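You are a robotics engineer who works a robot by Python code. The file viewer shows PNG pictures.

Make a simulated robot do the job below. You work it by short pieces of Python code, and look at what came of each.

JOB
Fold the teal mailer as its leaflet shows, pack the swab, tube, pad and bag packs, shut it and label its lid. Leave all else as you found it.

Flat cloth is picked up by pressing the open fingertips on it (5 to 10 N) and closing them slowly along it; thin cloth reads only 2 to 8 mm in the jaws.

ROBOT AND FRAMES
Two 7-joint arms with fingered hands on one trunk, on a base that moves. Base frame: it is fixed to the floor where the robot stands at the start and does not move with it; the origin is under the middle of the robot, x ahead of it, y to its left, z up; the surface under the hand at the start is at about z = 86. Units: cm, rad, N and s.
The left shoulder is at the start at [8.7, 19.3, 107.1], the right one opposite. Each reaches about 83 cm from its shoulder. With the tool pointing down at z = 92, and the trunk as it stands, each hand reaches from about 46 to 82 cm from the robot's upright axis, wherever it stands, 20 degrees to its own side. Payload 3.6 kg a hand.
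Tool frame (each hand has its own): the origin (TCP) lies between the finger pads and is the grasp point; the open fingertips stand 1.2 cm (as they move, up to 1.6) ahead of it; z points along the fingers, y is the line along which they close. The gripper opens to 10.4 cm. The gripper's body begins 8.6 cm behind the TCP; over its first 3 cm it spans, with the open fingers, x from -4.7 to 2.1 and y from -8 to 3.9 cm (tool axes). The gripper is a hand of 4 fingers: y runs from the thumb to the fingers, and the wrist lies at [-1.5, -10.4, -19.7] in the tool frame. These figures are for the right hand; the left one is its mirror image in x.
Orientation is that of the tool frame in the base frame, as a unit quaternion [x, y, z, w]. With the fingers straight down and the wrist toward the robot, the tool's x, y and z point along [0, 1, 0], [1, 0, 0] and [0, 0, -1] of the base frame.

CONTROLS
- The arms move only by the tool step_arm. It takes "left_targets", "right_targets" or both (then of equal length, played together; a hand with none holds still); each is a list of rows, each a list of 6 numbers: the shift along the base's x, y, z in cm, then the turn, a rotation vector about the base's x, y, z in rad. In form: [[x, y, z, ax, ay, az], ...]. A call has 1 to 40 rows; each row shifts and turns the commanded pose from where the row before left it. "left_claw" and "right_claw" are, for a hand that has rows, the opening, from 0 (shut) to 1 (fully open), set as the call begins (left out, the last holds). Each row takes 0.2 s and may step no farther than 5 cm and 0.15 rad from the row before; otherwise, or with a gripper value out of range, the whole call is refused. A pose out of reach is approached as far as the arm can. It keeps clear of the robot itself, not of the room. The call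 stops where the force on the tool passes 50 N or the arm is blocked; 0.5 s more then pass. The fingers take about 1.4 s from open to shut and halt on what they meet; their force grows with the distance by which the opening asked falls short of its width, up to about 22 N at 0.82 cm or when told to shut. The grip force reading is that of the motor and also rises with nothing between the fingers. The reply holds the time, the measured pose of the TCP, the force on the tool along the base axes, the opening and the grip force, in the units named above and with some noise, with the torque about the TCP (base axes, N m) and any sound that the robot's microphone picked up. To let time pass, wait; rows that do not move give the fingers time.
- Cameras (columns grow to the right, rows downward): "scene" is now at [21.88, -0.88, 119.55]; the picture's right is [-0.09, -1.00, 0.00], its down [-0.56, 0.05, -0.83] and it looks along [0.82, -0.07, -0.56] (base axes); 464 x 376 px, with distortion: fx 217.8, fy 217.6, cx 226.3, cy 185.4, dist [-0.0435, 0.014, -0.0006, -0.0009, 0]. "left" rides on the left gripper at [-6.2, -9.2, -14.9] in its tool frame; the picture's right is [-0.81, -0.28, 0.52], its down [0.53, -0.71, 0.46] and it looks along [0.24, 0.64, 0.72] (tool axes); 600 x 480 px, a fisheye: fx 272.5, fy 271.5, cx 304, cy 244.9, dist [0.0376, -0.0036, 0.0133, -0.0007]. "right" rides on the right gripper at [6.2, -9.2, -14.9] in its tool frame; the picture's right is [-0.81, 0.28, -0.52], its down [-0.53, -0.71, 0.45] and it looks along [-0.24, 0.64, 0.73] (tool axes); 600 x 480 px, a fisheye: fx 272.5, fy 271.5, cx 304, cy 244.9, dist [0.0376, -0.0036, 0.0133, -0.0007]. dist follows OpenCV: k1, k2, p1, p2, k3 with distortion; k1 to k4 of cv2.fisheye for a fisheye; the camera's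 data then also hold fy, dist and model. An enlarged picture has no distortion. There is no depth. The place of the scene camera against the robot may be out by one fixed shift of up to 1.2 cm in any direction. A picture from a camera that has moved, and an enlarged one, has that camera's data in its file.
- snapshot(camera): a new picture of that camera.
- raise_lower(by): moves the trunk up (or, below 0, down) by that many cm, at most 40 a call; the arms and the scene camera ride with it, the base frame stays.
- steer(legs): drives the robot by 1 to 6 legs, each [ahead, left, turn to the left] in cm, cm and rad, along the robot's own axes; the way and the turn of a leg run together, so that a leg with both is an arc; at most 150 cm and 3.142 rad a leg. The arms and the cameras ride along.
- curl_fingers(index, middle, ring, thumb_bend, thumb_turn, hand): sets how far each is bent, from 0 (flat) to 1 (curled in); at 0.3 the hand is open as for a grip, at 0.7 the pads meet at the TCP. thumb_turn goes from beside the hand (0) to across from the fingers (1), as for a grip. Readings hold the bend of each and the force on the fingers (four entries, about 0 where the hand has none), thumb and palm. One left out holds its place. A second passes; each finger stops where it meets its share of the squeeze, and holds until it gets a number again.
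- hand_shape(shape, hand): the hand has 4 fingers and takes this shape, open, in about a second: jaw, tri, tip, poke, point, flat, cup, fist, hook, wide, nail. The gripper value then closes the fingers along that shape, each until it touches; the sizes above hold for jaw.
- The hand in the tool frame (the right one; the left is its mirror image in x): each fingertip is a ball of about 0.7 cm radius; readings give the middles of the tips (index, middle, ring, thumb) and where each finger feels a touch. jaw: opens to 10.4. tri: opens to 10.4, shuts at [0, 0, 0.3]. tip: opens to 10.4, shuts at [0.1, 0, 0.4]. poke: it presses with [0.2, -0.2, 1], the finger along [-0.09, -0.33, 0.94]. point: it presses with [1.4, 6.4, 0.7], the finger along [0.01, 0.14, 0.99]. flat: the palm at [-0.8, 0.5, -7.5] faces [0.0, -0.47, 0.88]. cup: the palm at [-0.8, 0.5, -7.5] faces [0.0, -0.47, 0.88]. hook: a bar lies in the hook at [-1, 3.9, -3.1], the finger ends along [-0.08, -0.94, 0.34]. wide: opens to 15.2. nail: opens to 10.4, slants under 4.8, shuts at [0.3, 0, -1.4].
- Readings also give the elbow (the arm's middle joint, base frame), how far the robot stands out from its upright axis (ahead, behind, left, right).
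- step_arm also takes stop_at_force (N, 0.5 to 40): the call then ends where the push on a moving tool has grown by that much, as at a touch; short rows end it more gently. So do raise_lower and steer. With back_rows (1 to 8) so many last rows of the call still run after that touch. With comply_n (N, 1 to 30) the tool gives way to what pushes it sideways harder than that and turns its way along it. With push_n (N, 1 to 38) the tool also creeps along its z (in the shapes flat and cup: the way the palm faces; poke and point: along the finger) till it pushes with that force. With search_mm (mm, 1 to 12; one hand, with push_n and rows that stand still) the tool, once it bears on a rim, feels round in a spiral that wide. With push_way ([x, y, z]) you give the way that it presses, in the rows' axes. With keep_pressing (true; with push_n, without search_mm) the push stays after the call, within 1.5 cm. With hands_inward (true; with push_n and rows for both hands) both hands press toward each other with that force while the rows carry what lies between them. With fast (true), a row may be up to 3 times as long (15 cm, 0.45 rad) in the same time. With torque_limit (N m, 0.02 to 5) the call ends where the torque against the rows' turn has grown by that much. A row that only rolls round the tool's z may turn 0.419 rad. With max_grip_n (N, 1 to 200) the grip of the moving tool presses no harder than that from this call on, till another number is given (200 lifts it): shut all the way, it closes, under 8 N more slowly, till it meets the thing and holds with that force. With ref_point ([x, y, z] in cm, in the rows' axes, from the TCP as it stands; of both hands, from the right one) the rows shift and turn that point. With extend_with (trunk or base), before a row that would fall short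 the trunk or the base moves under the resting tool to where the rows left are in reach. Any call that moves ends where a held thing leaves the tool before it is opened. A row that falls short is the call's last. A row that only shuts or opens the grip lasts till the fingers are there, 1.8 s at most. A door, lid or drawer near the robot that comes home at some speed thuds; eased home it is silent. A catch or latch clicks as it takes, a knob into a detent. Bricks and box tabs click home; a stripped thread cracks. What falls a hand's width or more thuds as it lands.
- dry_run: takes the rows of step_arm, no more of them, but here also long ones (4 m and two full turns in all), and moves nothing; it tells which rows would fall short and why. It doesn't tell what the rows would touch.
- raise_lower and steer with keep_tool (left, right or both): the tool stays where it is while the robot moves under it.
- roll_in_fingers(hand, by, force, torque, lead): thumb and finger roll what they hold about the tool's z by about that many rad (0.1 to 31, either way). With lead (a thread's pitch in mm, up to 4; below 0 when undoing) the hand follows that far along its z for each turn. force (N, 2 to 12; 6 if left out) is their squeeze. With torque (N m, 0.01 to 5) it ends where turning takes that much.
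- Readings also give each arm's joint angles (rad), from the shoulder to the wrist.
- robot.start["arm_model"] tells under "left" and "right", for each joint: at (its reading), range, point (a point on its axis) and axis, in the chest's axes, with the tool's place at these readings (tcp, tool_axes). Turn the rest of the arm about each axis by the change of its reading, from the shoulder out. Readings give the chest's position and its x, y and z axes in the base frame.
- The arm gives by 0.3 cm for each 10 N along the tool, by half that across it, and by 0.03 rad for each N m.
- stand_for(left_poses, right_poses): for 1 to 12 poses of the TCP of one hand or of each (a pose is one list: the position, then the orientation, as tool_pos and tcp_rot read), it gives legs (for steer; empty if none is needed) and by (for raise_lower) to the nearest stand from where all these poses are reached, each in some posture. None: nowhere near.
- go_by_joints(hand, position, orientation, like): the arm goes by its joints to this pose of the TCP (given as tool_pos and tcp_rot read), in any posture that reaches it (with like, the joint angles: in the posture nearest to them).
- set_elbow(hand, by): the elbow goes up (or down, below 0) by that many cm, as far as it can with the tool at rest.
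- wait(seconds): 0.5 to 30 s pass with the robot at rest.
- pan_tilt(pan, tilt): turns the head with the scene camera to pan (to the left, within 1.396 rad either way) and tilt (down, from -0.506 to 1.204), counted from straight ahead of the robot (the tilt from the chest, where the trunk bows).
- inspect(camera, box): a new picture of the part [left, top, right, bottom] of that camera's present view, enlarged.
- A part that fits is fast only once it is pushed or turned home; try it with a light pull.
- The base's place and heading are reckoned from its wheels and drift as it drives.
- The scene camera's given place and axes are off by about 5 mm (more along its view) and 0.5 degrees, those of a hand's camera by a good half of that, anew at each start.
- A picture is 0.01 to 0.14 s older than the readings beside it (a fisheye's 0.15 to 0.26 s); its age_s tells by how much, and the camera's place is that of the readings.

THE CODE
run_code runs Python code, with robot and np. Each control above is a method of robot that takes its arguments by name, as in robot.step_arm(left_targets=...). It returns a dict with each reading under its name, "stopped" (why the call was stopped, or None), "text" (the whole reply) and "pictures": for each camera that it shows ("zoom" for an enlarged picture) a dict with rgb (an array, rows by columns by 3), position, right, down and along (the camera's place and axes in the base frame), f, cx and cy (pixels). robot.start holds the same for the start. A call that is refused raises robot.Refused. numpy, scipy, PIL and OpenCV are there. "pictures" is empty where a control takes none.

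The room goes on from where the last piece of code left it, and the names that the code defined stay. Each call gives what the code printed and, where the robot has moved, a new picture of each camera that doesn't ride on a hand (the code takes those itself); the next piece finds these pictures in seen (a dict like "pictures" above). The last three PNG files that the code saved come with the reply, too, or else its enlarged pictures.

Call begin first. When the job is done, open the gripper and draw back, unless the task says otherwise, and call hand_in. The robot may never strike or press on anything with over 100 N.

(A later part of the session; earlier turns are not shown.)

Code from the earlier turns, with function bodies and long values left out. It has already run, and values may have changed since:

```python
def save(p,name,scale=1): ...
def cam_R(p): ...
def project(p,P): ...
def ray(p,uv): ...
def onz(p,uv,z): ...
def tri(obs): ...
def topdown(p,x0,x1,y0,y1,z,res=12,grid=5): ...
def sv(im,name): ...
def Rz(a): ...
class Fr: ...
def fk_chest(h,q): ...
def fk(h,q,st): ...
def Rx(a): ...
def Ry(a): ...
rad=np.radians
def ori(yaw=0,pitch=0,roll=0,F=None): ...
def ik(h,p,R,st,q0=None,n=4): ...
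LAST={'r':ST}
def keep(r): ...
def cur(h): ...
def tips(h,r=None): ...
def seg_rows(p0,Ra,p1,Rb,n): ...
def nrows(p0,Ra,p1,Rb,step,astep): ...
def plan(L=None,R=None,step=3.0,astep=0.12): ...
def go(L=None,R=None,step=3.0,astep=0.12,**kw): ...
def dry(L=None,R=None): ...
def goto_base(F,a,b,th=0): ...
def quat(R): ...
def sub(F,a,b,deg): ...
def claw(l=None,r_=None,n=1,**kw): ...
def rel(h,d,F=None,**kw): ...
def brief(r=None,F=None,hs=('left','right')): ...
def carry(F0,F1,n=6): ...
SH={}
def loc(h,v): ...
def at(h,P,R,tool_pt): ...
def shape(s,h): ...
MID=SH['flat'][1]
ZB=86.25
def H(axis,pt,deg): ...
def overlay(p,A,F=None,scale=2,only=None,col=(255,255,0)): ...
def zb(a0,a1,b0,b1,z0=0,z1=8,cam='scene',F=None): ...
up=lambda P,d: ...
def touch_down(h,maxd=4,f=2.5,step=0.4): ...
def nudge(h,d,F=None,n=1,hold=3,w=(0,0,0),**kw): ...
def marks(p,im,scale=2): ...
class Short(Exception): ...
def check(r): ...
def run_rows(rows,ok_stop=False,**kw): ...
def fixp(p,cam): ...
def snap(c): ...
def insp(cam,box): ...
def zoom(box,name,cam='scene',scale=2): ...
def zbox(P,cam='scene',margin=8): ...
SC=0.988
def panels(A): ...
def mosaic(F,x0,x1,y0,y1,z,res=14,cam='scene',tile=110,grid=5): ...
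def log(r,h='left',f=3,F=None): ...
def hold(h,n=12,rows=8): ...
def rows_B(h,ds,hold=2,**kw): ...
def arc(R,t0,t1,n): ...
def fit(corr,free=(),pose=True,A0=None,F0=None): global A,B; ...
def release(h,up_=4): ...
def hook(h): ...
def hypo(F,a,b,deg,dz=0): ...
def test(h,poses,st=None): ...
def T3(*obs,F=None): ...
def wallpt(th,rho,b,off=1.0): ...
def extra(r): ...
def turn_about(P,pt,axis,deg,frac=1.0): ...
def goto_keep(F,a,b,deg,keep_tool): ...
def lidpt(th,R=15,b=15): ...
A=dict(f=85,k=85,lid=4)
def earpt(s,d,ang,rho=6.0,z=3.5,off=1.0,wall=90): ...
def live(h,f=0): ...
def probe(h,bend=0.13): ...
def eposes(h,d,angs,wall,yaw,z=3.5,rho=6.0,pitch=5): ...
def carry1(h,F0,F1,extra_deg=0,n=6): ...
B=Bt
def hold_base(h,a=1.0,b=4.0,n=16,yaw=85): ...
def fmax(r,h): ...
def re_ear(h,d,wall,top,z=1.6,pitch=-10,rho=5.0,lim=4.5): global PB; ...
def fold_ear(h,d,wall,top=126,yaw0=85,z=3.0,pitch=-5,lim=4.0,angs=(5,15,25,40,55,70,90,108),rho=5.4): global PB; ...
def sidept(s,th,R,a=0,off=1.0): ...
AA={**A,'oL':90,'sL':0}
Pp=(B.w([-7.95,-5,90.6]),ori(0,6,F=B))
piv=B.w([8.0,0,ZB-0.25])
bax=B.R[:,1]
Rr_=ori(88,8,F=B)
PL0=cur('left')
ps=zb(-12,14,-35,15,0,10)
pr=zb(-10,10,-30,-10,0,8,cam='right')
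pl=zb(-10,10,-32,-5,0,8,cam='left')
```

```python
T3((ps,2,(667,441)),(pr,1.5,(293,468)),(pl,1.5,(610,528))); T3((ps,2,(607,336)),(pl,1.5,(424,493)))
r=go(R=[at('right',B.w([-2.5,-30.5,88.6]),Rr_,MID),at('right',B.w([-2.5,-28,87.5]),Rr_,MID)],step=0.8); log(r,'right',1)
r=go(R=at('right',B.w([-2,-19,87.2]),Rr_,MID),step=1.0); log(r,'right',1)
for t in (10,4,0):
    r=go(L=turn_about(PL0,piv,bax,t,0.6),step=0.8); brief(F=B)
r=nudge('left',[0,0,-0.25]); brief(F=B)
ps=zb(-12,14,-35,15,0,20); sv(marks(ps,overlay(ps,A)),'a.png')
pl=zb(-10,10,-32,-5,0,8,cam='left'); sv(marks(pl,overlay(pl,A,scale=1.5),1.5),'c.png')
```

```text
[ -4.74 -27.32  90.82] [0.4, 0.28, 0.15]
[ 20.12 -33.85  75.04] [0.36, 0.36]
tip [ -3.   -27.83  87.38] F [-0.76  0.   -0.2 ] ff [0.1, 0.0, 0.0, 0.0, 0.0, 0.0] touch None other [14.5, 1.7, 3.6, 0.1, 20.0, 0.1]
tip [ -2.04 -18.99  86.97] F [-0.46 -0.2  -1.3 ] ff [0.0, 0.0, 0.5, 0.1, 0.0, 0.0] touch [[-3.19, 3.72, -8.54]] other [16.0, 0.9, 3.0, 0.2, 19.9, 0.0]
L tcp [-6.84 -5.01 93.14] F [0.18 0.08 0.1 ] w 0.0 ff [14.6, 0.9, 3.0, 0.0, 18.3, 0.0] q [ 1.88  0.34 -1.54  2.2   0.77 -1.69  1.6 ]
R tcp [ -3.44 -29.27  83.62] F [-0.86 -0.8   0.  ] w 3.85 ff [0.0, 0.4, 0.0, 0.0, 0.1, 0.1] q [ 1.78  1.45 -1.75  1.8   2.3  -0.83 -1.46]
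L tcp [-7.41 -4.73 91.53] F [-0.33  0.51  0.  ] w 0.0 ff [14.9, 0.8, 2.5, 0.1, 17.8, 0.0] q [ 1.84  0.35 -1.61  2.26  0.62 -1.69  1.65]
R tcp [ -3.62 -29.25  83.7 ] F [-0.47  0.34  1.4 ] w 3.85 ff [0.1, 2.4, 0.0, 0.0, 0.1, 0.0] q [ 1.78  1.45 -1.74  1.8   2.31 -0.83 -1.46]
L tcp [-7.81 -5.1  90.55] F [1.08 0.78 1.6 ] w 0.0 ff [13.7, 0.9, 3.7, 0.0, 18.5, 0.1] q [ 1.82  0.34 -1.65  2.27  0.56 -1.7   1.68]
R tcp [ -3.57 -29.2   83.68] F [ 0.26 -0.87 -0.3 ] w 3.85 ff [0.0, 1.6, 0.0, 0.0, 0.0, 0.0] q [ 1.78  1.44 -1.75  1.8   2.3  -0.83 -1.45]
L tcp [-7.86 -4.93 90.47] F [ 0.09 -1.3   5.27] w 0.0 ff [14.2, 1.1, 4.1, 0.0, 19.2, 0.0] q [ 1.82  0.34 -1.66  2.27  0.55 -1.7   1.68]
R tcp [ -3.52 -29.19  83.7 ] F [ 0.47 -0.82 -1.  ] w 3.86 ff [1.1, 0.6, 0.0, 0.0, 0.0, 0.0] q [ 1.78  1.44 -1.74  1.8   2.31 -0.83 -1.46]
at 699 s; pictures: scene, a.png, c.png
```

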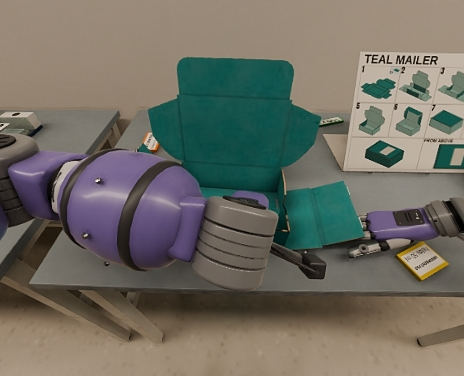

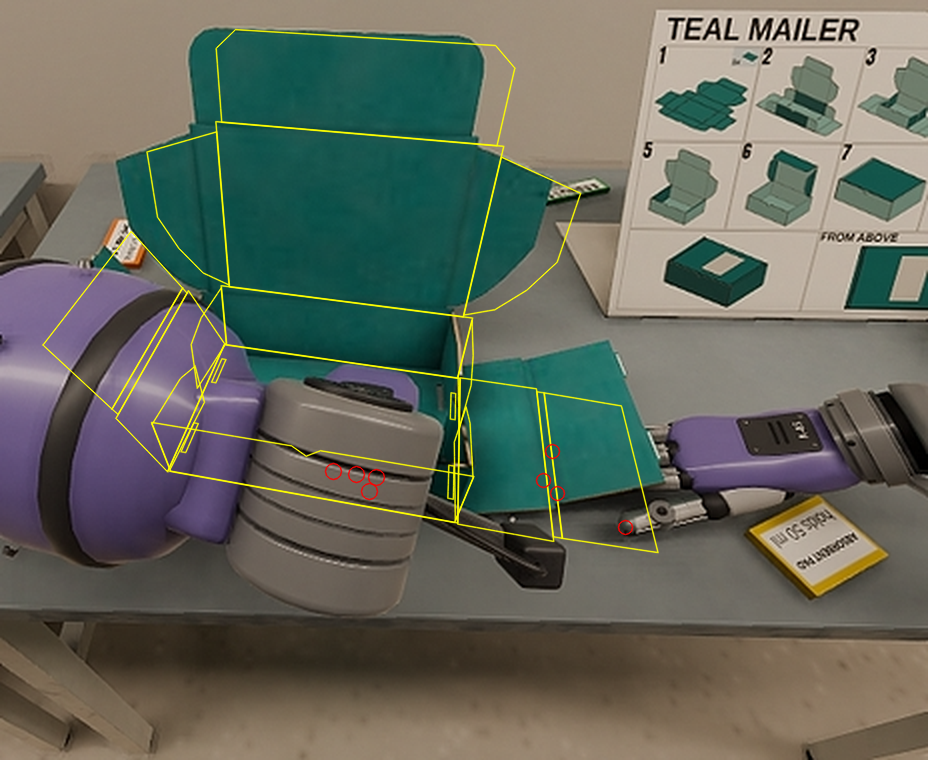

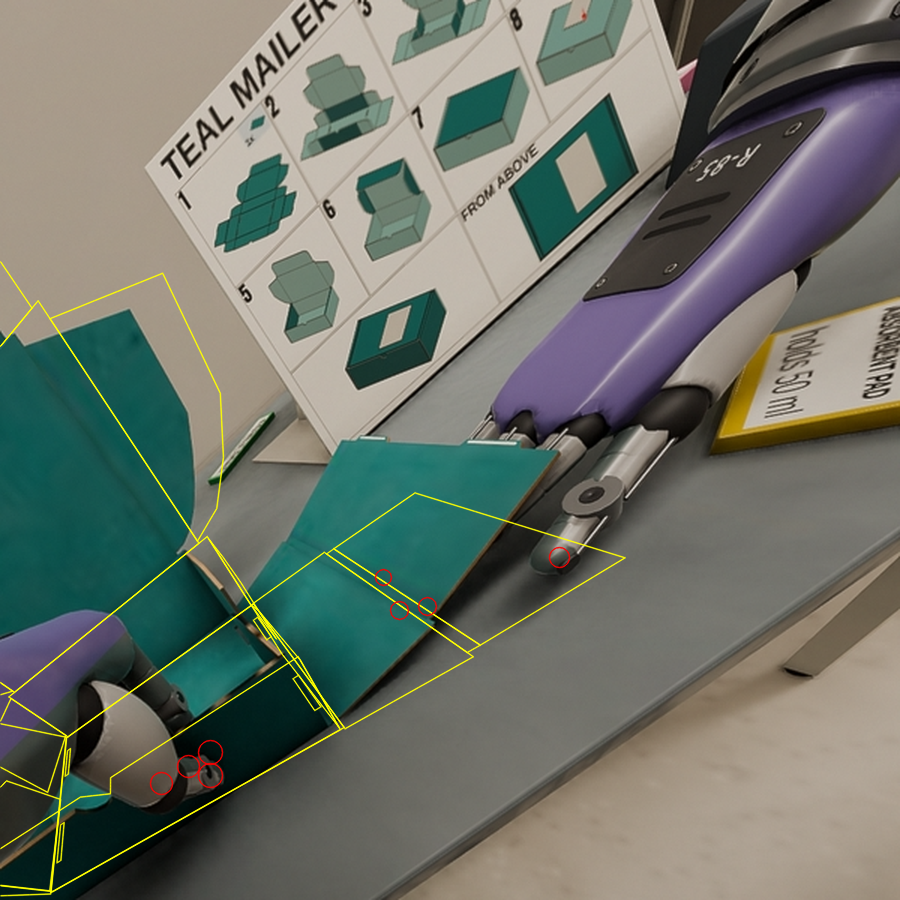

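```python
fit([(ps,2,'iR',1,(665,483)),(ps,2,'iR',2,(608,341)),(ps,2,'lid',2,(190,124)),(ps,2,'lid',1,(478,137)),(ps,2,'base',3,(446,368)),
     (pl,1.5,'iR',1,(556,451)),(pl,1.5,'iR',2,(342,440)),(pl,1.5,'oR',0,(338,728)),(pl,1.5,'f',1,(281,657))],free=['oR','sR','k'],A0={**A,'oR':15})
r=nudge('left',[0,0,-0.15]); brief(F=B)
for th,pt in ((20,12),(32,14),(45,12),(58,10),(68,8),(78,6),(86,6),(91,6)):
    r=go(R=at('right',sidept(-1,th,6.3,-2.5),ori(90,pt,F=B),0.5*(MID+live('right',1))),step=0.8); print(th,end=' '); log(r,'right',1)
    if fmax(r,'right')>5: break
keep(robot.wait(seconds=2))
AA={**A,'oR':min(th,90),'sR':0}
ps=zb(-12,14,-30,15,0,20); sv(marks(ps,overlay(ps,AA)),'a.png')
pl=zb(-10,10,-20,-5,0,15,cam='left'); sv(marks(pl,overlay(pl,AA,scale=1.5),1.5),'c.png')
```

```text
shift [-0.37  1.02  4.55] {'oR': np.float64(38.9), 'sR': np.float64(-24.9), 'k': np.float64(80.6)} res 7.3
B in T [ 16.34 -37.48] -5.4
L tcp [-7.76 -5.34 90.23] F [-0.45 -0.4   8.77] w 0.0 ff [16.9, 1.3, 3.3, 0.1, 21.5, 0.1] q [ 1.82  0.34 -1.66  2.27  0.55 -1.71  1.67]
R tcp [ -5.51 -29.98  83.77] F [ 0.11 -0.63 -0.54] w 3.93 ff [0.1, 1.7, 0.0, 0.1, 0.0, 0.1] q [ 1.78  1.44 -1.74  1.8   2.31 -0.83 -1.46]
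20 tip [ -2.56 -18.67  87.04] F [-0.76 -0.89 -1.2 ] ff [0.1, 1.3, 0.0, 0.0, 0.1, 0.1] touch [[-0.89, 7.66, -5.51]] other [15.5, 1.3, 3.5, 0.0, 20.0, 0.0]
32 tip [ -2.98 -18.35  88.17] F [ 0.44 -0.7  -0.8 ] ff [0.0, 0.9, 0.7, 0.0, 0.0, 0.0] touch [[-0.59, 7.75, -5.52], [-3.21, 8.94, -4.09]] other [15.6, 1.4, 3.5, 0.1, 20.3, 0.1]
45 tip [ -2.69 -17.7   89.84] F [ 1.33 -0.51 -1.8 ] ff [1.2, 0.2, 0.0, 0.0, 0.0, 0.0] touch [[0.69, 10.38, -2.32]] other [15.7, 1.4, 3.5, 0.0, 20.1, 0.0]
58 tip [ -1.7  -16.45  91.09] F [ 0.88 -1.71 -1.1 ] ff [0.0, 1.8, 0.1, 0.0, 0.0, 0.0] touch [[-1.32, 11.2, -1.86]] other [15.7, 1.3, 3.2, 0.0, 20.4, 0.0]
68 tip [ -2.71 -16.22  91.43] F [-0.35 -1.49 -0.7 ] ff [0.0, 2.2, 0.1, 0.1, 0.0, 0.1] touch [[-1.12, 10.85, -1.42]] other [15.7, 1.3, 2.9, 0.1, 20.1, 0.1]
78 tip [ -3.09 -14.76  91.62] F [-1.27 -1.9  -0.3 ] ff [0.0, 1.7, 0.0, 0.0, 0.0, 0.0] touch [[-0.88, 10.92, -1.29]] other [18.6, 0.7, 2.5, 0.0, 21.3, 0.0]
86 tip [ -2.63 -13.6   92.39] F [ 0.73 -0.92  0.9 ] ff [0.1, 1.5, 0.1, 0.1, 0.0, 0.1] touch [[-0.31, 11.17, -1.56]] other [18.6, 0.7, 2.5, 0.0, 21.4, 0.1]
91 tip [ -1.96 -13.18  92.85] F [-0.82 -1.96  0.1 ] ff [0.1, 2.6, 0.0, 0.1, 0.0, 0.0] touch [[-1.27, 11.37, -1.77]] other [18.7, 0.7, 2.4, 0.0, 21.4, 0.0]
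at 710 s; pictures: scene, a.png, c.png
```

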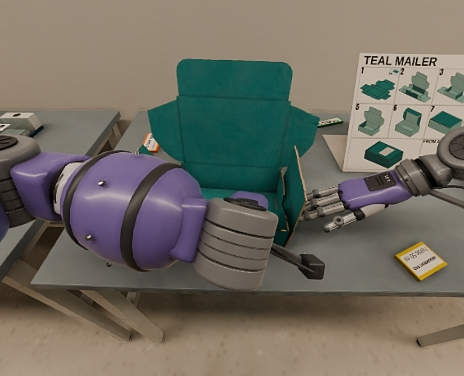

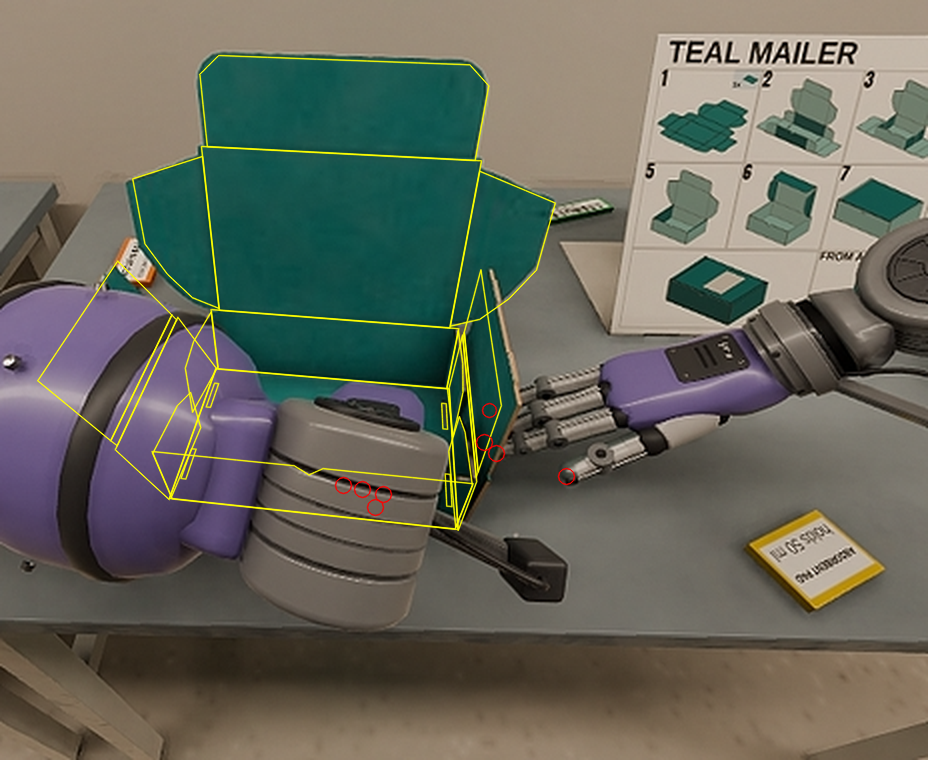

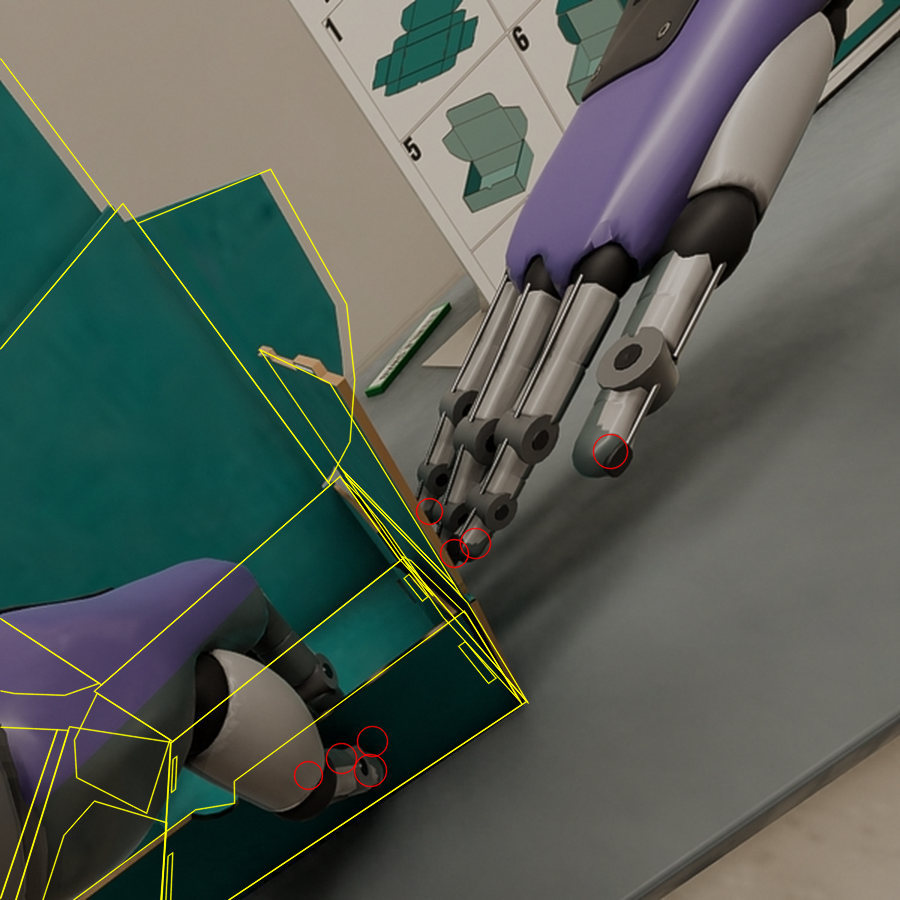

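```python
go(R=[at('right',sidept(-1,t,6.3,-2.0),ori(90,6,F=B),MID) for t in (75,60,48)]+[at('right',B.w([-3,-27,91]),ori(90,6,F=B),MID),at('right',B.w([-3,-29,100]),ori(85,6,F=B),MID)],step=1.2)
nudge('left',[0,0,0.4],hold=1); claw(0.4); keep(robot.wait(seconds=0.5)); nudge('left',[0.5,0,8],F=B,n=4,hold=0)
go(L=[(B.w([-6,3,102]),ori(-25,0,F=B)),(B.w([-8,20,106]),ori(-55,0,F=B))]); claw(0.7)
shape('jaw','right'); claw(r_=0.6)
A.update(oR=63,sR=-3,oL=63,sL=-3)
ps=zb(-12,14,-24,24,0,20); sv(overlay(ps,A),'a.png')
```

```text
at 725 s; pictures: scene, a.png
```

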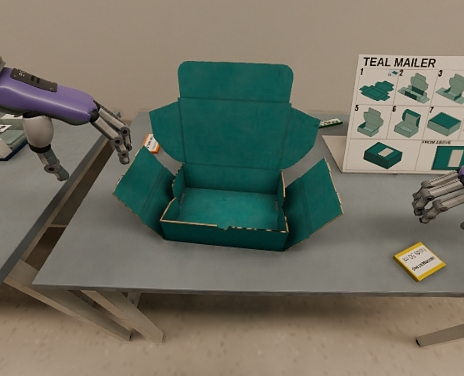

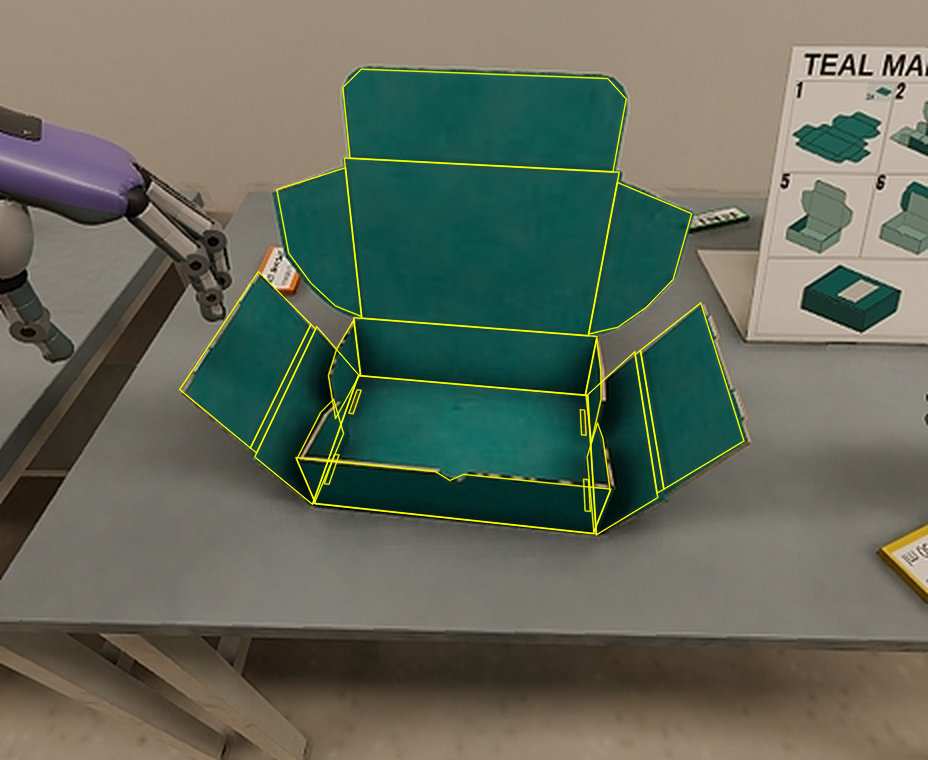

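```python
import inspect as _i
brief()
print(A)
p=snap('scene'); sv(overlay(p,A),'s.png')
```

```text
L tcp [ 10.45 -17.04 105.9 ] F [ 0.2  -0.27  0.13] w 7.26 ff [0.0, 0.0, 0.0, 0.0, 0.0, 0.1] q [ 1.88  1.26 -1.08  2.07  1.84 -1.25 -0.26]
R tcp [  7.64 -76.2   96.69] F [ 0.09  0.22 -0.11] w 6.12 ff [0.1, 0.0, 0.1, 0.0, 0.0, 0.0] q [ 1.89  1.58 -1.47  1.65  2.31 -1.33 -1.42]
{'f': np.float64(88.16607727144816), 'k': np.float64(80.59613596061715), 'lid': np.float64(-0.043335904494968776), 'tuck': 0, 'flL': 0, 'flR': 0, 'feL': 94, 'feR': 92, 'keL': 87, 'keR': 90, 'oL': 63, 'oR': 63, 'sL': -3, 'sR': -3, 'iL': 0, 'iR': 0}
at 725 s; pictures: s.png
```

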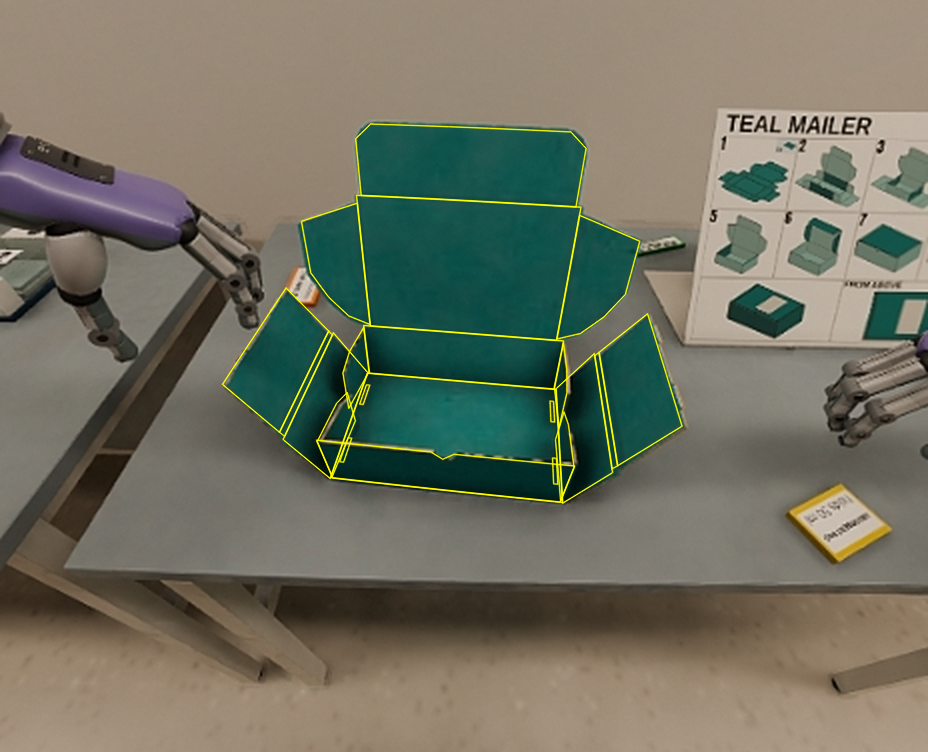

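```python
print(SH)
print(LAST['r'].keys())
print(LAST['r']['right_fingertips'], LAST['r']['robot x, y, heading'], B.l(LAST['r']['chest position']))
```

```text
{'flat': array([[ 1.27,  9.66, -2.52],
       [-1.14, 10.63, -2.02],
       [-3.15,  9.78, -2.44],
       [ 4.1 ,  5.68, -4.66]]), 'point': array([[ 1.35,  6.31,  0.01],
       [-1.  , -0.74, -5.68],
       [-2.49, -0.89, -6.37],
       [ 1.77,  3.09, -2.61]]), 'poke': array([[ 0.23,  0.02,  0.34],
       [-0.9 , -0.46, -4.61],
       [-2.5 , -0.7 , -5.49],
       [ 0.56, -0.27, -4.13]]), 'hook': array([[ 0.84,  3.25, -1.72],
       [-1.1 ,  3.7 , -1.04],
       [-2.95,  3.24, -1.47],
       [ 4.91,  4.8 , -4.06]]), 'tip': array([[-0.04,  5.8 ,  0.24],
       [-0.91, -0.36, -4.7 ],
       [-2.53, -0.64, -5.5 ],
       [ 0.13, -5.87,  0.13]]), 'cup': array([[ 1.93,  9.88, -2.85],
       [-1.01, 10.86, -2.42],
       [-3.84,  9.96, -2.59],
       [ 5.34,  3.98, -3.56]])}
dict_keys(['stopped', 'text', 'time_s', 'left_tool_pos', 'left_tcp_rot', 'left_wrist_force', 'left_mean force', 'left_torque', 'left_width', 'left_gripper_force', 'left_shape', 'left_bend', 'left_finger forces', 'left_fingertips', 'left_joint angles', 'left_elbow', 'right_tool_pos', 'right_tcp_rot', 'right_wrist_force', 'right_mean force', 'right_torque', 'right_width', 'right_gripper_force', 'right_shape', 'right_bend', 'right_finger forces', 'right_fingertips', 'right_joint angles', 'right_elbow', "right joints allow a turn about the tool's z of", 'trunk travel left (down, up)', 'robot x, y, heading', 'stands out', 'chest position', 'chest axes', 'head pan, tilt', 'pictures'])
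[[0.68, 3.54, 0.41], [-1.17, 4.02, 0.37], [-2.7, 3.9, 0.03], [0.03, -3.75, 0.28]] [19.47, 27.19, -0.208] [-43.61  -4.74 118.3 ]
at 725 s; pictures: none, as the robot has not moved
```

```python
print(SC)
def rollpt(psi,R=5.5,off=1.1,H=(12.0,7.6)):
    t=rad(psi); return np.array([H[0]-R*np.sin(t)+off*np.cos(t), H[1]+R*np.cos(t)+off*np.sin(t)])
for st in [LAST['r'],hypo(B,-50.5,0,0),hypo(B,-47,0,0)]:
    print('--')
    test('left',[(B.w([0,5,100]),ori(-30,0,F=B)),(B.w([0,5,87.3]),ori(-30,0,F=B)),(B.w([0,5,87.3]),ori(-20,0,F=B))],st)
    ps=[]
    for (u,z),pt in [((20.6,9.9),20),((15.7,12.5),20),(rollpt(30),20),(rollpt(90),20),(rollpt(120),10),(rollpt(150),0),(rollpt(180),0)]:
        ps.append(at('right',B.w([0,-u,ZB+z]),ori(90,pt,F=B),[-1.1,3.9,0.4]))
    test('right',ps,st)
```

```text
0.988
--
left [ -0.   5. 100.] ok 0.46 [ 1.9   0.75 -1.3   2.06  1.15 -1.25  0.68]
left [-0.   5.  87.3] ok 0.51 [ 1.6   0.74 -1.37  2.    0.84 -1.08  0.67]
left [-0.   5.  87.3] ok 0.48 [ 1.56  0.71 -1.34  2.03  0.72 -1.21  0.88]
right [ -1.1  -24.4   95.19] ok 0.48 [ 1.49  1.3  -1.11  1.69  2.38 -1.13 -1.36]
right [ -1.1  -19.5   97.79] ok 0.66 [ 1.35  1.19 -0.83  1.79  2.2  -1.14 -1.1 ]
right [ -1.1  -14.    98.21] ok 0.66 [ 1.3   1.03 -0.73  1.85  2.01 -1.15 -0.9 ]
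right [ -1.1  -10.3   93.99] ok 0.67 [ 1.21  0.9  -0.71  1.84  1.85 -1.11 -0.87]
right [ -1.1  -10.6   91.77] ok 0.66 [ 1.3   0.88 -0.83  1.85  1.7  -1.17 -0.76]
right [ -1.1  -12.2   90.04] ok 0.66 [ 1.41  0.88 -0.97  1.85  1.6  -1.23 -0.67]
right [ -1.1  -14.8   88.75] ok 0.67 [ 1.38  0.95 -0.98  1.84  1.65 -1.2  -0.76]
--
left [ -0.   5. 100.] ok 0.46 [ 1.91  0.74 -1.32  2.05  1.1  -1.29  0.79]
left [-0.   5.  87.3] ok 0.52 [ 1.62  0.73 -1.39  1.99  0.78 -1.12  0.8 ]
left [-0.   5.  87.3] ok 0.49 [ 1.58  0.69 -1.36  2.02  0.68 -1.26  0.99]
right [ -1.1  -24.4   95.19] ok 0.57 [ 1.51  1.08 -1.01  1.42  2.29 -1.36 -1.39]
right [ -1.1  -19.5   97.79] ok 0.64 [ 1.42  0.98 -0.78  1.55  2.13 -1.37 -1.17]
right [ -1.1  -14.    98.21] ok 0.67 [ 1.38  0.87 -0.72  1.63  2.   -1.33 -1.02]
right [ -1.1  -10.3   93.99] ok 0.74 [ 1.3   0.78 -0.72  1.64  1.89 -1.27 -1.01]
right [ -1.1  -10.6   91.77] ok 0.72 [ 1.38  0.77 -0.85  1.66  1.76 -1.28 -0.92]
right [ -1.1  -12.2   90.04] ok 0.70 [ 1.49  0.79 -1.    1.67  1.67 -1.3  -0.85]
right [ -1.1  -14.8   88.75] ok 0.72 [ 1.47  0.84 -1.02  1.65  1.71 -1.28 -0.94]
--
left [ -0.   5. 100.] ok 0.32 [ 1.92  0.78 -1.33  2.19  1.08 -1.32  0.89]
left [-0.   5.  87.3] ok 0.38 [ 1.61  0.77 -1.41  2.13  0.73 -1.16  0.89]
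left [-0.   5.  87.3] ok 0.36 [ 1.57  0.73 -1.39  2.15  0.63 -1.31  1.08]
right [ -1.1  -24.4   95.19] ok 0.51 [ 1.49  1.21 -1.06  1.59  2.35 -1.28 -1.4 ]
right [ -1.1  -19.5   97.79] ok 0.67 [ 1.36  1.11 -0.8   1.71  2.19 -1.28 -1.16]
right [ -1.1  -14.    98.21] ok 0.72 [ 1.32  0.97 -0.71  1.79  2.03 -1.26 -0.98]
right [ -1.1  -10.3   93.99] ok 0.71 [ 1.23  0.86 -0.71  1.8   1.9  -1.21 -0.96]
right [ -1.1  -10.6   91.77] ok 0.69 [ 1.32  0.85 -0.83  1.82  1.75 -1.24 -0.86]
right [ -1.1  -12.2   90.04] ok 0.68 [ 1.43  0.86 -0.98  1.83  1.65 -1.27 -0.78]
right [ -1.1  -14.8   88.75] ok 0.70 [ 1.41  0.93 -1.    1.81  1.7  -1.24 -0.87]
at 725 s; pictures: none, as the robot has not moved
```

```python
claw(l=0.65,r_=0.6)
Hp=(B.w([0.3,3.5,89.3]),ori(-25,0,F=B))
go(L=[(B.w([-4,10,106]),ori(-35,0,F=B)),up(Hp,12),Hp]); touch_down('left'); hold('left',16)
print(B.l(tips('left')))
FM=live('right',1); print(FM)
go(R=[at('right',B.w([0,-27,ZB+9.5]),ori(90,20,F=B),FM)])
print(B.l(tips('right')))
p=snap('scene'); sv(overlay(p,A),'s.png'); pr=snap('right'); sv(overlay(pr,A,1.5),'r.png')
```

```text
hold left [0.0, 6.8, 0.0, 0.1, 10.7, 0.0] [0.1, 1.8, 18.1]
[[ 3.92  1.27 87.2 ]
 [ 4.51  2.98 87.  ]
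 [ 5.35  4.21 87.48]
 [-3.29  5.29 87.  ]]
[-1.08  3.96  0.43]
[[ -1.68 -27.18  95.56]
 [ -0.07 -27.    95.57]
 [  1.56 -27.19  95.91]
 [ -1.16 -34.44  92.94]]
Traceback (most recent call last):
  File "code104", line 8, in <module>
    p=snap('scene'); sv(overlay(p,A),'s.png'); pr=snap('right'); sv(overlay(pr,A,1.5),'r.png')
                                                                    ~~~~~~~^^^^^^^^^^
  File "code26", line 33, in overlay
    uv=(project(p,F.w(q+[0,0,ZB]))+0.5)*scale-0.5
                  ^^^
AttributeError: 'float' object has no attribute 'w'
at 734 s; pictures: scene, s.png
```

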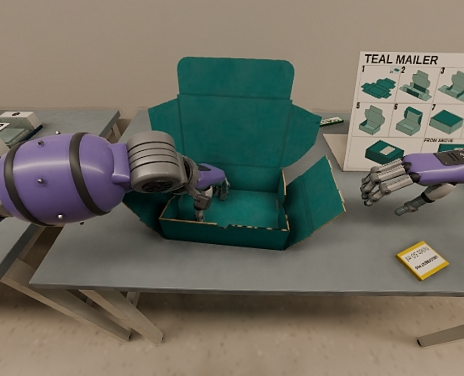

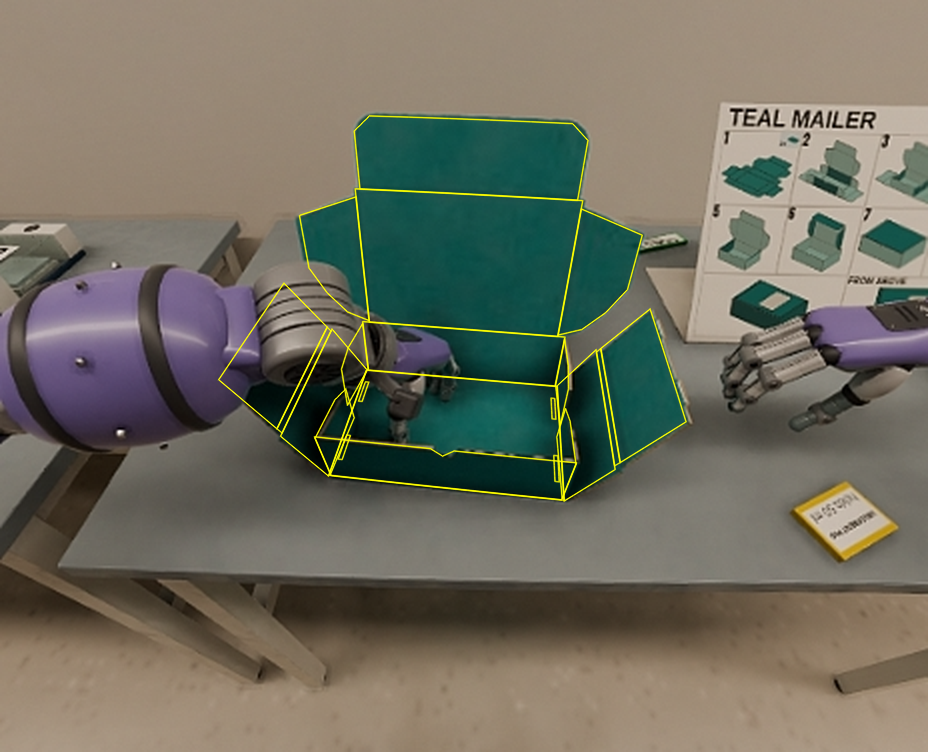

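```python
pr=snap('right'); sv(overlay(pr,A,scale=1.5),'r.png'); pl=snap('left'); sv(overlay(pl,A,scale=1.5),'l.png')
z=zb(-9,9,-20,-6,0,12); save(z,'z.png',1)
```

```text
at 734 s; pictures: r.png, l.png, z.png
```

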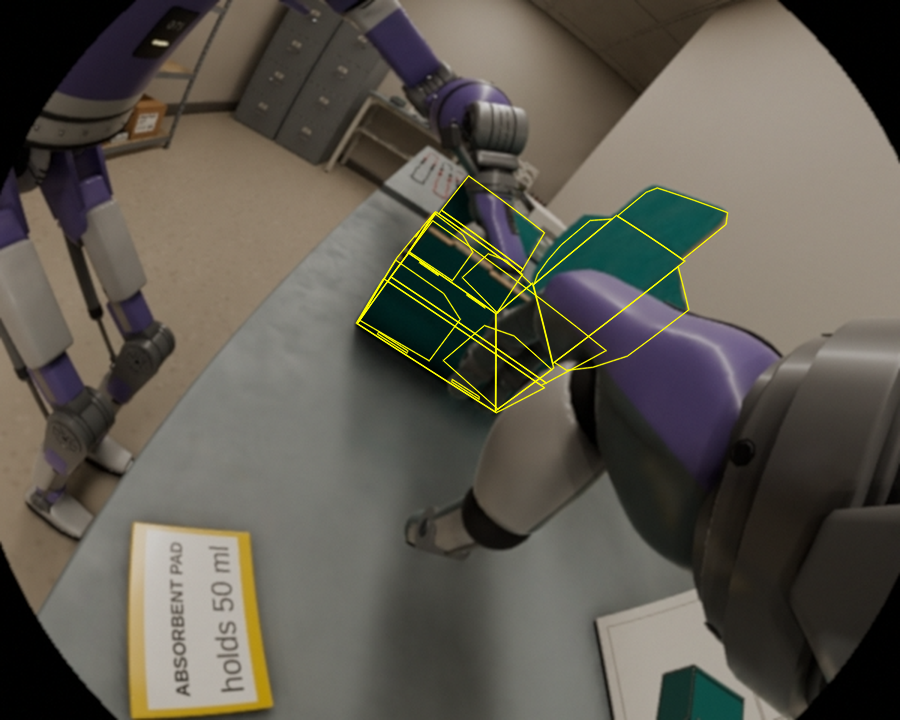

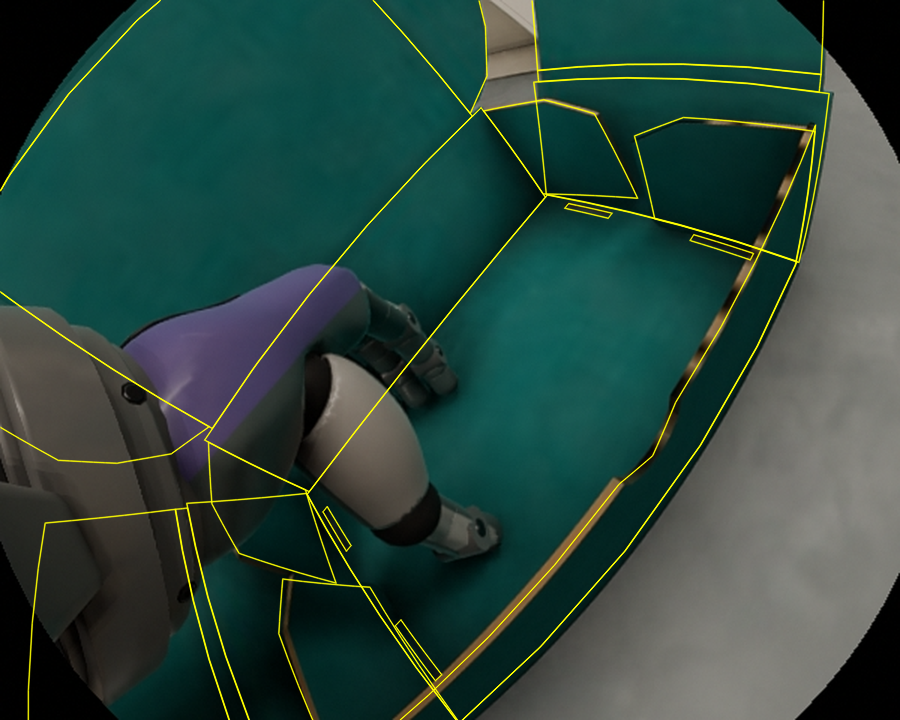

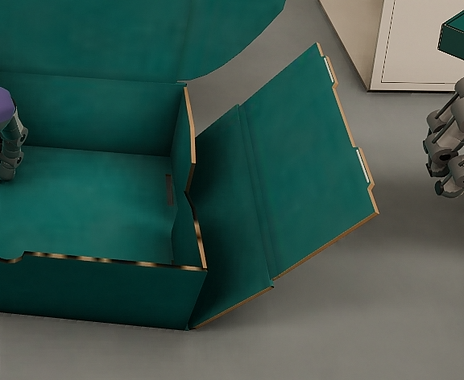

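```python
def rollpose(h,u,z,pt,a=0.0):
    s=1 if h=='left' else -1
    return at(h,B.w([a,s*u,ZB+z]),ori(-s*90,pt,F=B),live(h,1))
def rlog(h):
    r=LAST['r']; o='right' if h=='left' else 'left'; t=B.l(tips(h))-[0,0,ZB]
    print('mid',t[1],'th',t[3],'F',np.array(r.get(h+'_mean force',r[h+'_wrist_force']))@B.R,'ff',r[h+'_finger forces'],'hold',r[o+'_wrist_force'], r.get('sound',''))
    tc=r.get(h+'_touch')
    if tc: print('   touch',tc)
def rstep(h,u,z,pt,lim=9,a=0.0,**kw):
    P=rollpose(h,u,z,pt,a); r=go(**{h[0].upper():[P,P]},step=1.0,astep=0.06,**kw); rlog(h)
    if np.linalg.norm(r[h+'_wrist_force'])>lim: raise Short('force')
    return r
for u,z in [(21.5,9.6),(19.5,10.7),(17.5,11.8),(15.7,12.5),(14.2,12.9),(13.0,13.0)]:
    rstep('right',u,z,20)
pl=snap('left'); sv(overlay(pl,{**A,'oR':90},scale=1.5,only=['base','f','k','oR','sR','iR']),'l.png')
z=zb(-9,9,-20,-4,0,16); save(z,'z.png',1.5)
```

```text
mid [  0.14 -21.55   9.62] th [ -0.94 -28.99   6.98] F [ 0.25 -0.13  0.2 ] ff [0.0, 0.0, 0.0, 0.0, 0.1, 0.0] hold [0.0, 1.3, 17.1] 
mid [  0.05 -19.4   10.75] th [ -1.04 -26.86   8.16] F [-0.03 -0.22 -0.6 ] ff [0.0, 0.2, 0.1, 0.0, 0.1, 0.0] hold [0.5, 0.2, 15.4] 
mid [  0.1  -17.79  11.84] th [ -1.02 -25.     9.15] F [0.16 0.16 0.4 ] ff [0.0, 0.2, 0.0, 0.0, 0.1, 0.1] hold [0.2, 2.0, 16.1] 
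mid [ -0.02 -15.75  12.5 ] th [ -1.18 -22.97   9.87] F [-0.41 -0.66 -0.7 ] ff [0.0, 0.5, 0.1, 0.0, 0.0, 0.1] hold [-0.4, 1.8, 16.3] 
   touch [None, [-1.12, 5.79, -0.68], None, None]
mid [ -0.14 -14.21  12.96] th [ -1.3  -21.43  10.33] F [-0.06 -1.39 -0.8 ] ff [0.0, 0.4, 0.0, 0.0, 0.0, 0.0] hold [-1.0, 1.0, 15.0] 
   touch [None, [-1.11, 5.75, -0.62], None, None]
mid [  0.09 -12.89  13.02] th [ -1.04 -20.11  10.35] F [ 0.32 -0.63 -0.2 ] ff [0.0, 0.4, 0.0, 0.0, 0.0, 0.0] hold [-0.8, 0.8, 15.7] 
   touch [None, [-1.1, 5.66, -0.5], None, None]
at 741 s; pictures: scene, l.png, z.png
```

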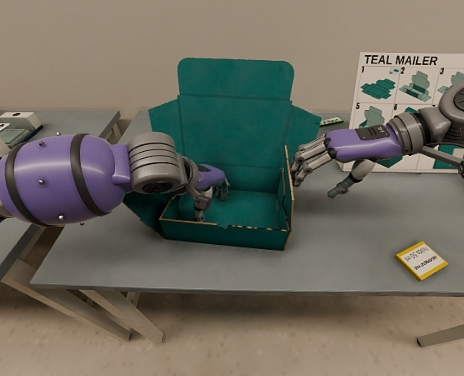

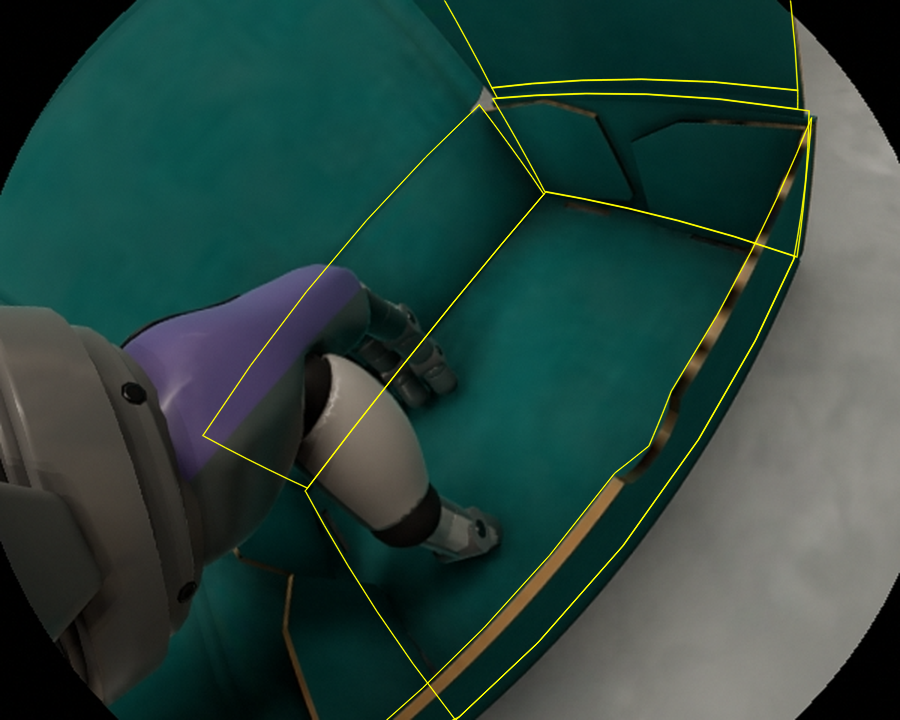

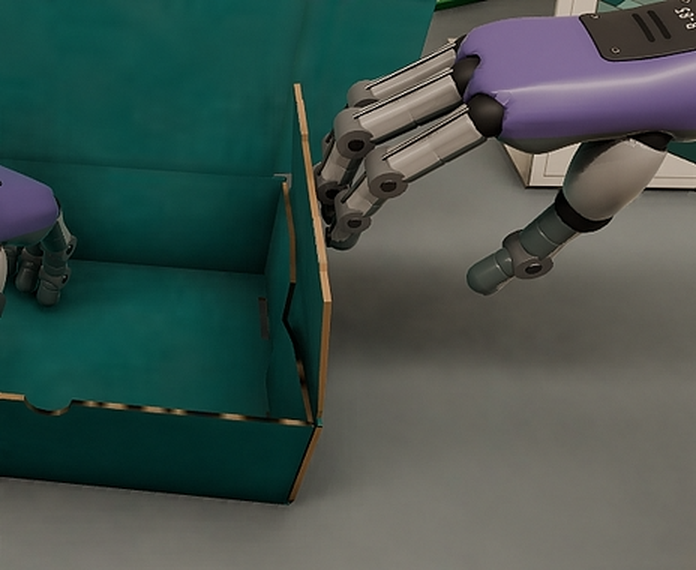

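```python
for psi in [15,30,45,60,75]:
    u,z=rollpt(psi); print(psi,u,z); rstep('right',u,z,20)
pl=snap('left'); sv(overlay(pl,{**A,'oR':90,'sR':40,'iR':35},scale=1.5,only=['base','f','k','oR','sR','iR']),'l.png')
z=zb(-9,9,-20,-4,0,16); save(z,'z.png',1.5)
```

```text
15 11.639013660854111 13.197292994202648
mid [ -0.23 -11.66  13.13] th [ -1.25 -18.92  10.47] F [ 0.06 -1.45  0.4 ] ff [0.0, 1.1, 0.1, 0.1, 0.0, 0.0] hold [-0.3, 1.9, 14.9] 
   touch [None, [-0.97, 5.63, -0.35], None, None]
30 10.202627944162883 12.913139720814414
mid [ -0.02 -10.13  12.92] th [ -1.06 -17.49  10.37] F [-0.35 -2.12  1.6 ] ff [0.9, 1.0, 0.0, 0.0, 0.0, 0.0] hold [-0.4, 1.7, 15.3] 
   touch [[1.03, 3.98, 1.21], [-0.76, 4.54, 0.72], None, None]
45 8.888730162779192 12.266904755831215
mid [-0.08 -8.82 12.28] th [ -1.08 -16.15   9.65] F [ 0.25 -2.34  0.3 ] ff [2.4, 0.0, 0.1, 0.0, 0.0, 0.0] hold [0.0, 1.3, 16.1] 
   touch [[0.95, 4.07, 1.15], None, None, None]
60 7.786860279185587 11.302627944162882
mid [ 0.17 -7.69 11.34] th [ -0.94 -15.06   8.8 ] F [-1.17 -2.18  1.6 ] ff [2.0, 0.1, 0.1, 0.1, 0.0, 0.0] hold [-0.5, 1.5, 15.7] 
   touch [[1.02, 4.23, 1.04], None, None, None]
75 6.972108905022898 10.08602315698184
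mid [ 0.09 -7.01 10.08] th [ -1.02 -14.36   7.49] F [ 0.13 -0.38  2.2 ] ff [1.3, 0.8, 0.0, 0.0, 0.1, 0.0] hold [-0.1, 1.4, 16.4] 
   touch [[1.02, 4.27, 1.24], [-0.74, 3.73, 1.2], None, None]
at 745 s; pictures: scene, l.png, z.png
```

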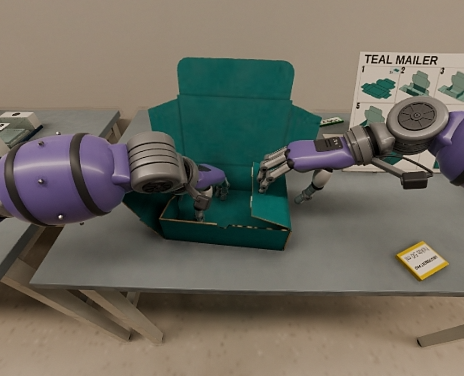

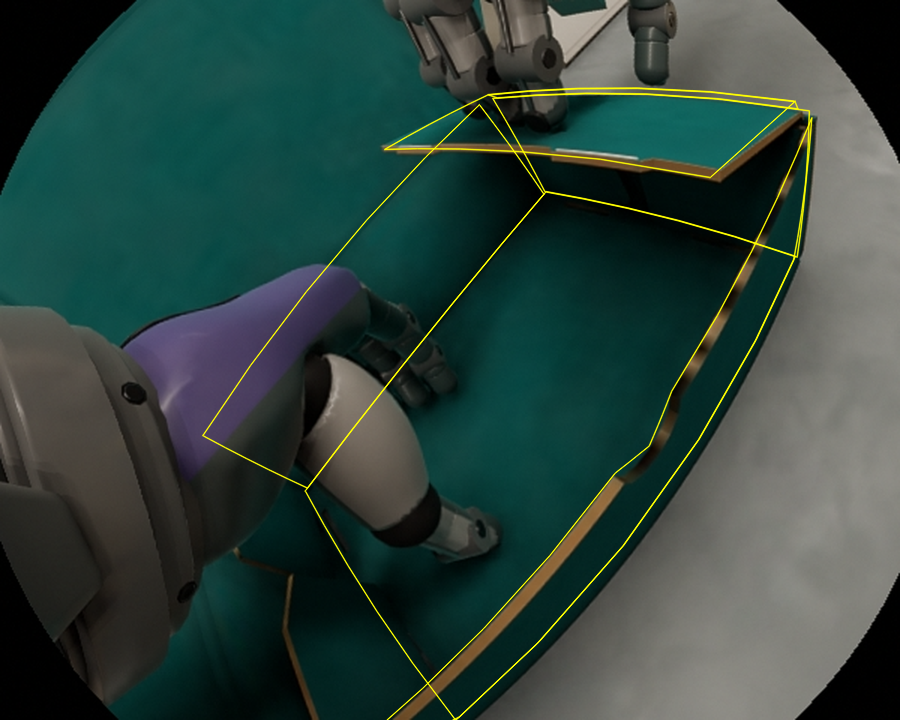

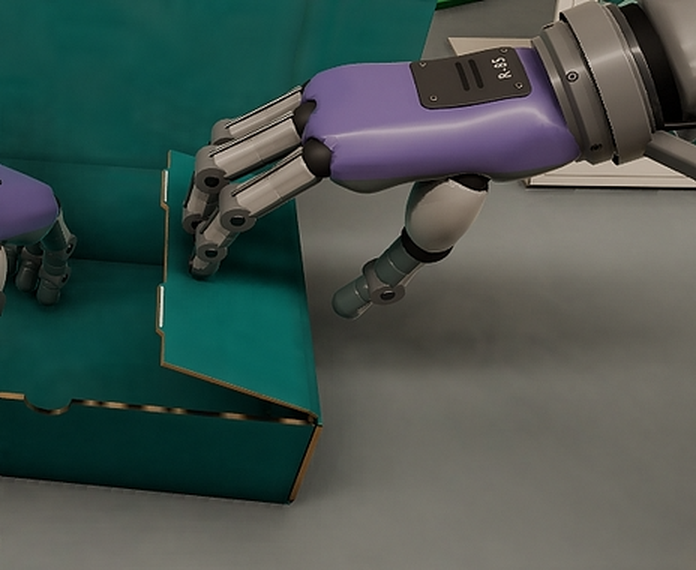

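```python
def pstep(h,psi,pt,ut=13.35,R=5.5,lim=12,a=0.0,du=0):
    s=1 if h=='left' else -1
    u,z=rollpt(psi,R); u+=du; D=(ut-u)/np.cos(rad(pt)); c=float(np.clip((D-1.45)/10.4,0,1))
    w0=(LAST['r'][h+'_width'])/10.4
    kw={h+'_claw':c} if abs(c-CL.get(h,w0))>0.035 else {}
    if kw: CL[h]=c
    c=CL.get(h,w0); yt=-(c*10.4+1.45)/2+0.1
    Rm=ori(-s*90,pt,F=B); th=B.w([a-1.08,s*ut,ZB+z-D*np.sin(rad(pt))])
    P=at(h,th,Rm,[0,yt,0.3])
    r=go(**{h[0].upper():[P,P,P]},step=0.6,astep=0.05,**kw); print(psi,'c %.2f'%c,'want',u.round(2),z.round(2)); rlog(h)
    if np.linalg.norm(r[h+'_wrist_force'])>lim: raise Short('force')
    return r
CL={'right':0.6}
for psi,pt in [(90,15),(105,8),(120,0),(135,-5)]:
    r=pstep('right',psi,pt)
print(r['text'][:600])
pl=snap('left'); sv(overlay(pl,{**A,'oR':90,'sR':70,'iR':65},scale=1.5,only=['base','f','k','oR','sR','iR']),'l.png')
z=zb(-9,9,-20,-4,0,16); save(z,'z.png',1.5)
```

```text
90 c 0.54 want 6.5 8.7
mid [-0.11 -6.86  8.45] th [ -1.16 -13.82   6.74] F [ 0.13 -1.53  2.37] ff [0.0, 1.7, 0.1, 0.1, 0.0, 0.1] hold [-0.6, 1.7, 16.2] 
   touch [None, [-1.05, 3.37, 1.12], None, None]
105 c 0.54 want 6.4 7.24
mid [ 0.06 -6.34  7.31] th [ -1.02 -13.47   6.33] F [ 0.14 -0.49  2.05] ff [0.1, 2.0, 0.0, 0.1, 0.1, 0.1] hold [-0.3, 1.0, 15.1] 
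   touch [None, [-0.97, 3.63, 1.21], None, None]
120 c 0.50 want 6.69 5.8
mid [ 0.14 -6.82  5.72] th [ -1.02 -13.17   5.79] F [-0.41 -1.63  3.17] ff [0.0, 1.9, 0.1, 0.0, 0.7, 0.1] hold [0.2, 0.9, 15.8] 
   touch [None, [-1.42, 2.98, 1.08], None, [-0.02, -2.41, 0.24]]
135 c 0.44 want 7.33 4.49
mid [-0.11 -7.36  4.34] th [ -1.21 -13.23   4.96] F [0.78 0.33 2.34] ff [0.7, 1.8, 0.0, 0.1, 0.1, 0.0] hold [-0.7, 0.4, 15.5] 
   touch [[0.61, 2.55, 0.91], [-1.36, 2.83, 1.16], None, None]
time_s: 750.5
left_tool_pos: [68.79, 19.81, 87.44]
left_tcp_rot: [0.919, 0.394, -0.001, 0.002]
left_wrist_force: [-0.7, 0.4, 15.5]
left_mean force: [-0.44, 0.74, 15.36]
left_still pressing with: 16
left_torque: [0.07, 0.16, -0.02]
left_width: 6.48
left_gripper_force: 0.2
left_shape: jaw
left_bend: [0.47, 0.45, 0.44, 0.45, 0.99]
left_finger forces: [5.2, 1.5, 0.1, 0.0, 8.9, 0.0]
left_fingertips: [[-0.64, 3.79, 0.44], [1.13, 4.04, 0.35], [2.68, 4.22, -0.07], [-0.04, -4.27, 0.27]]
left_touch: [[-0.9, 4.02, 1.08], [0.89, 4.03, 1.07], -, [-0.33, -4.59, 1.08]]
left_joint angles: [1.689, 0.691, -1.44
at 750 s; pictures: scene, l.png, z.png
```

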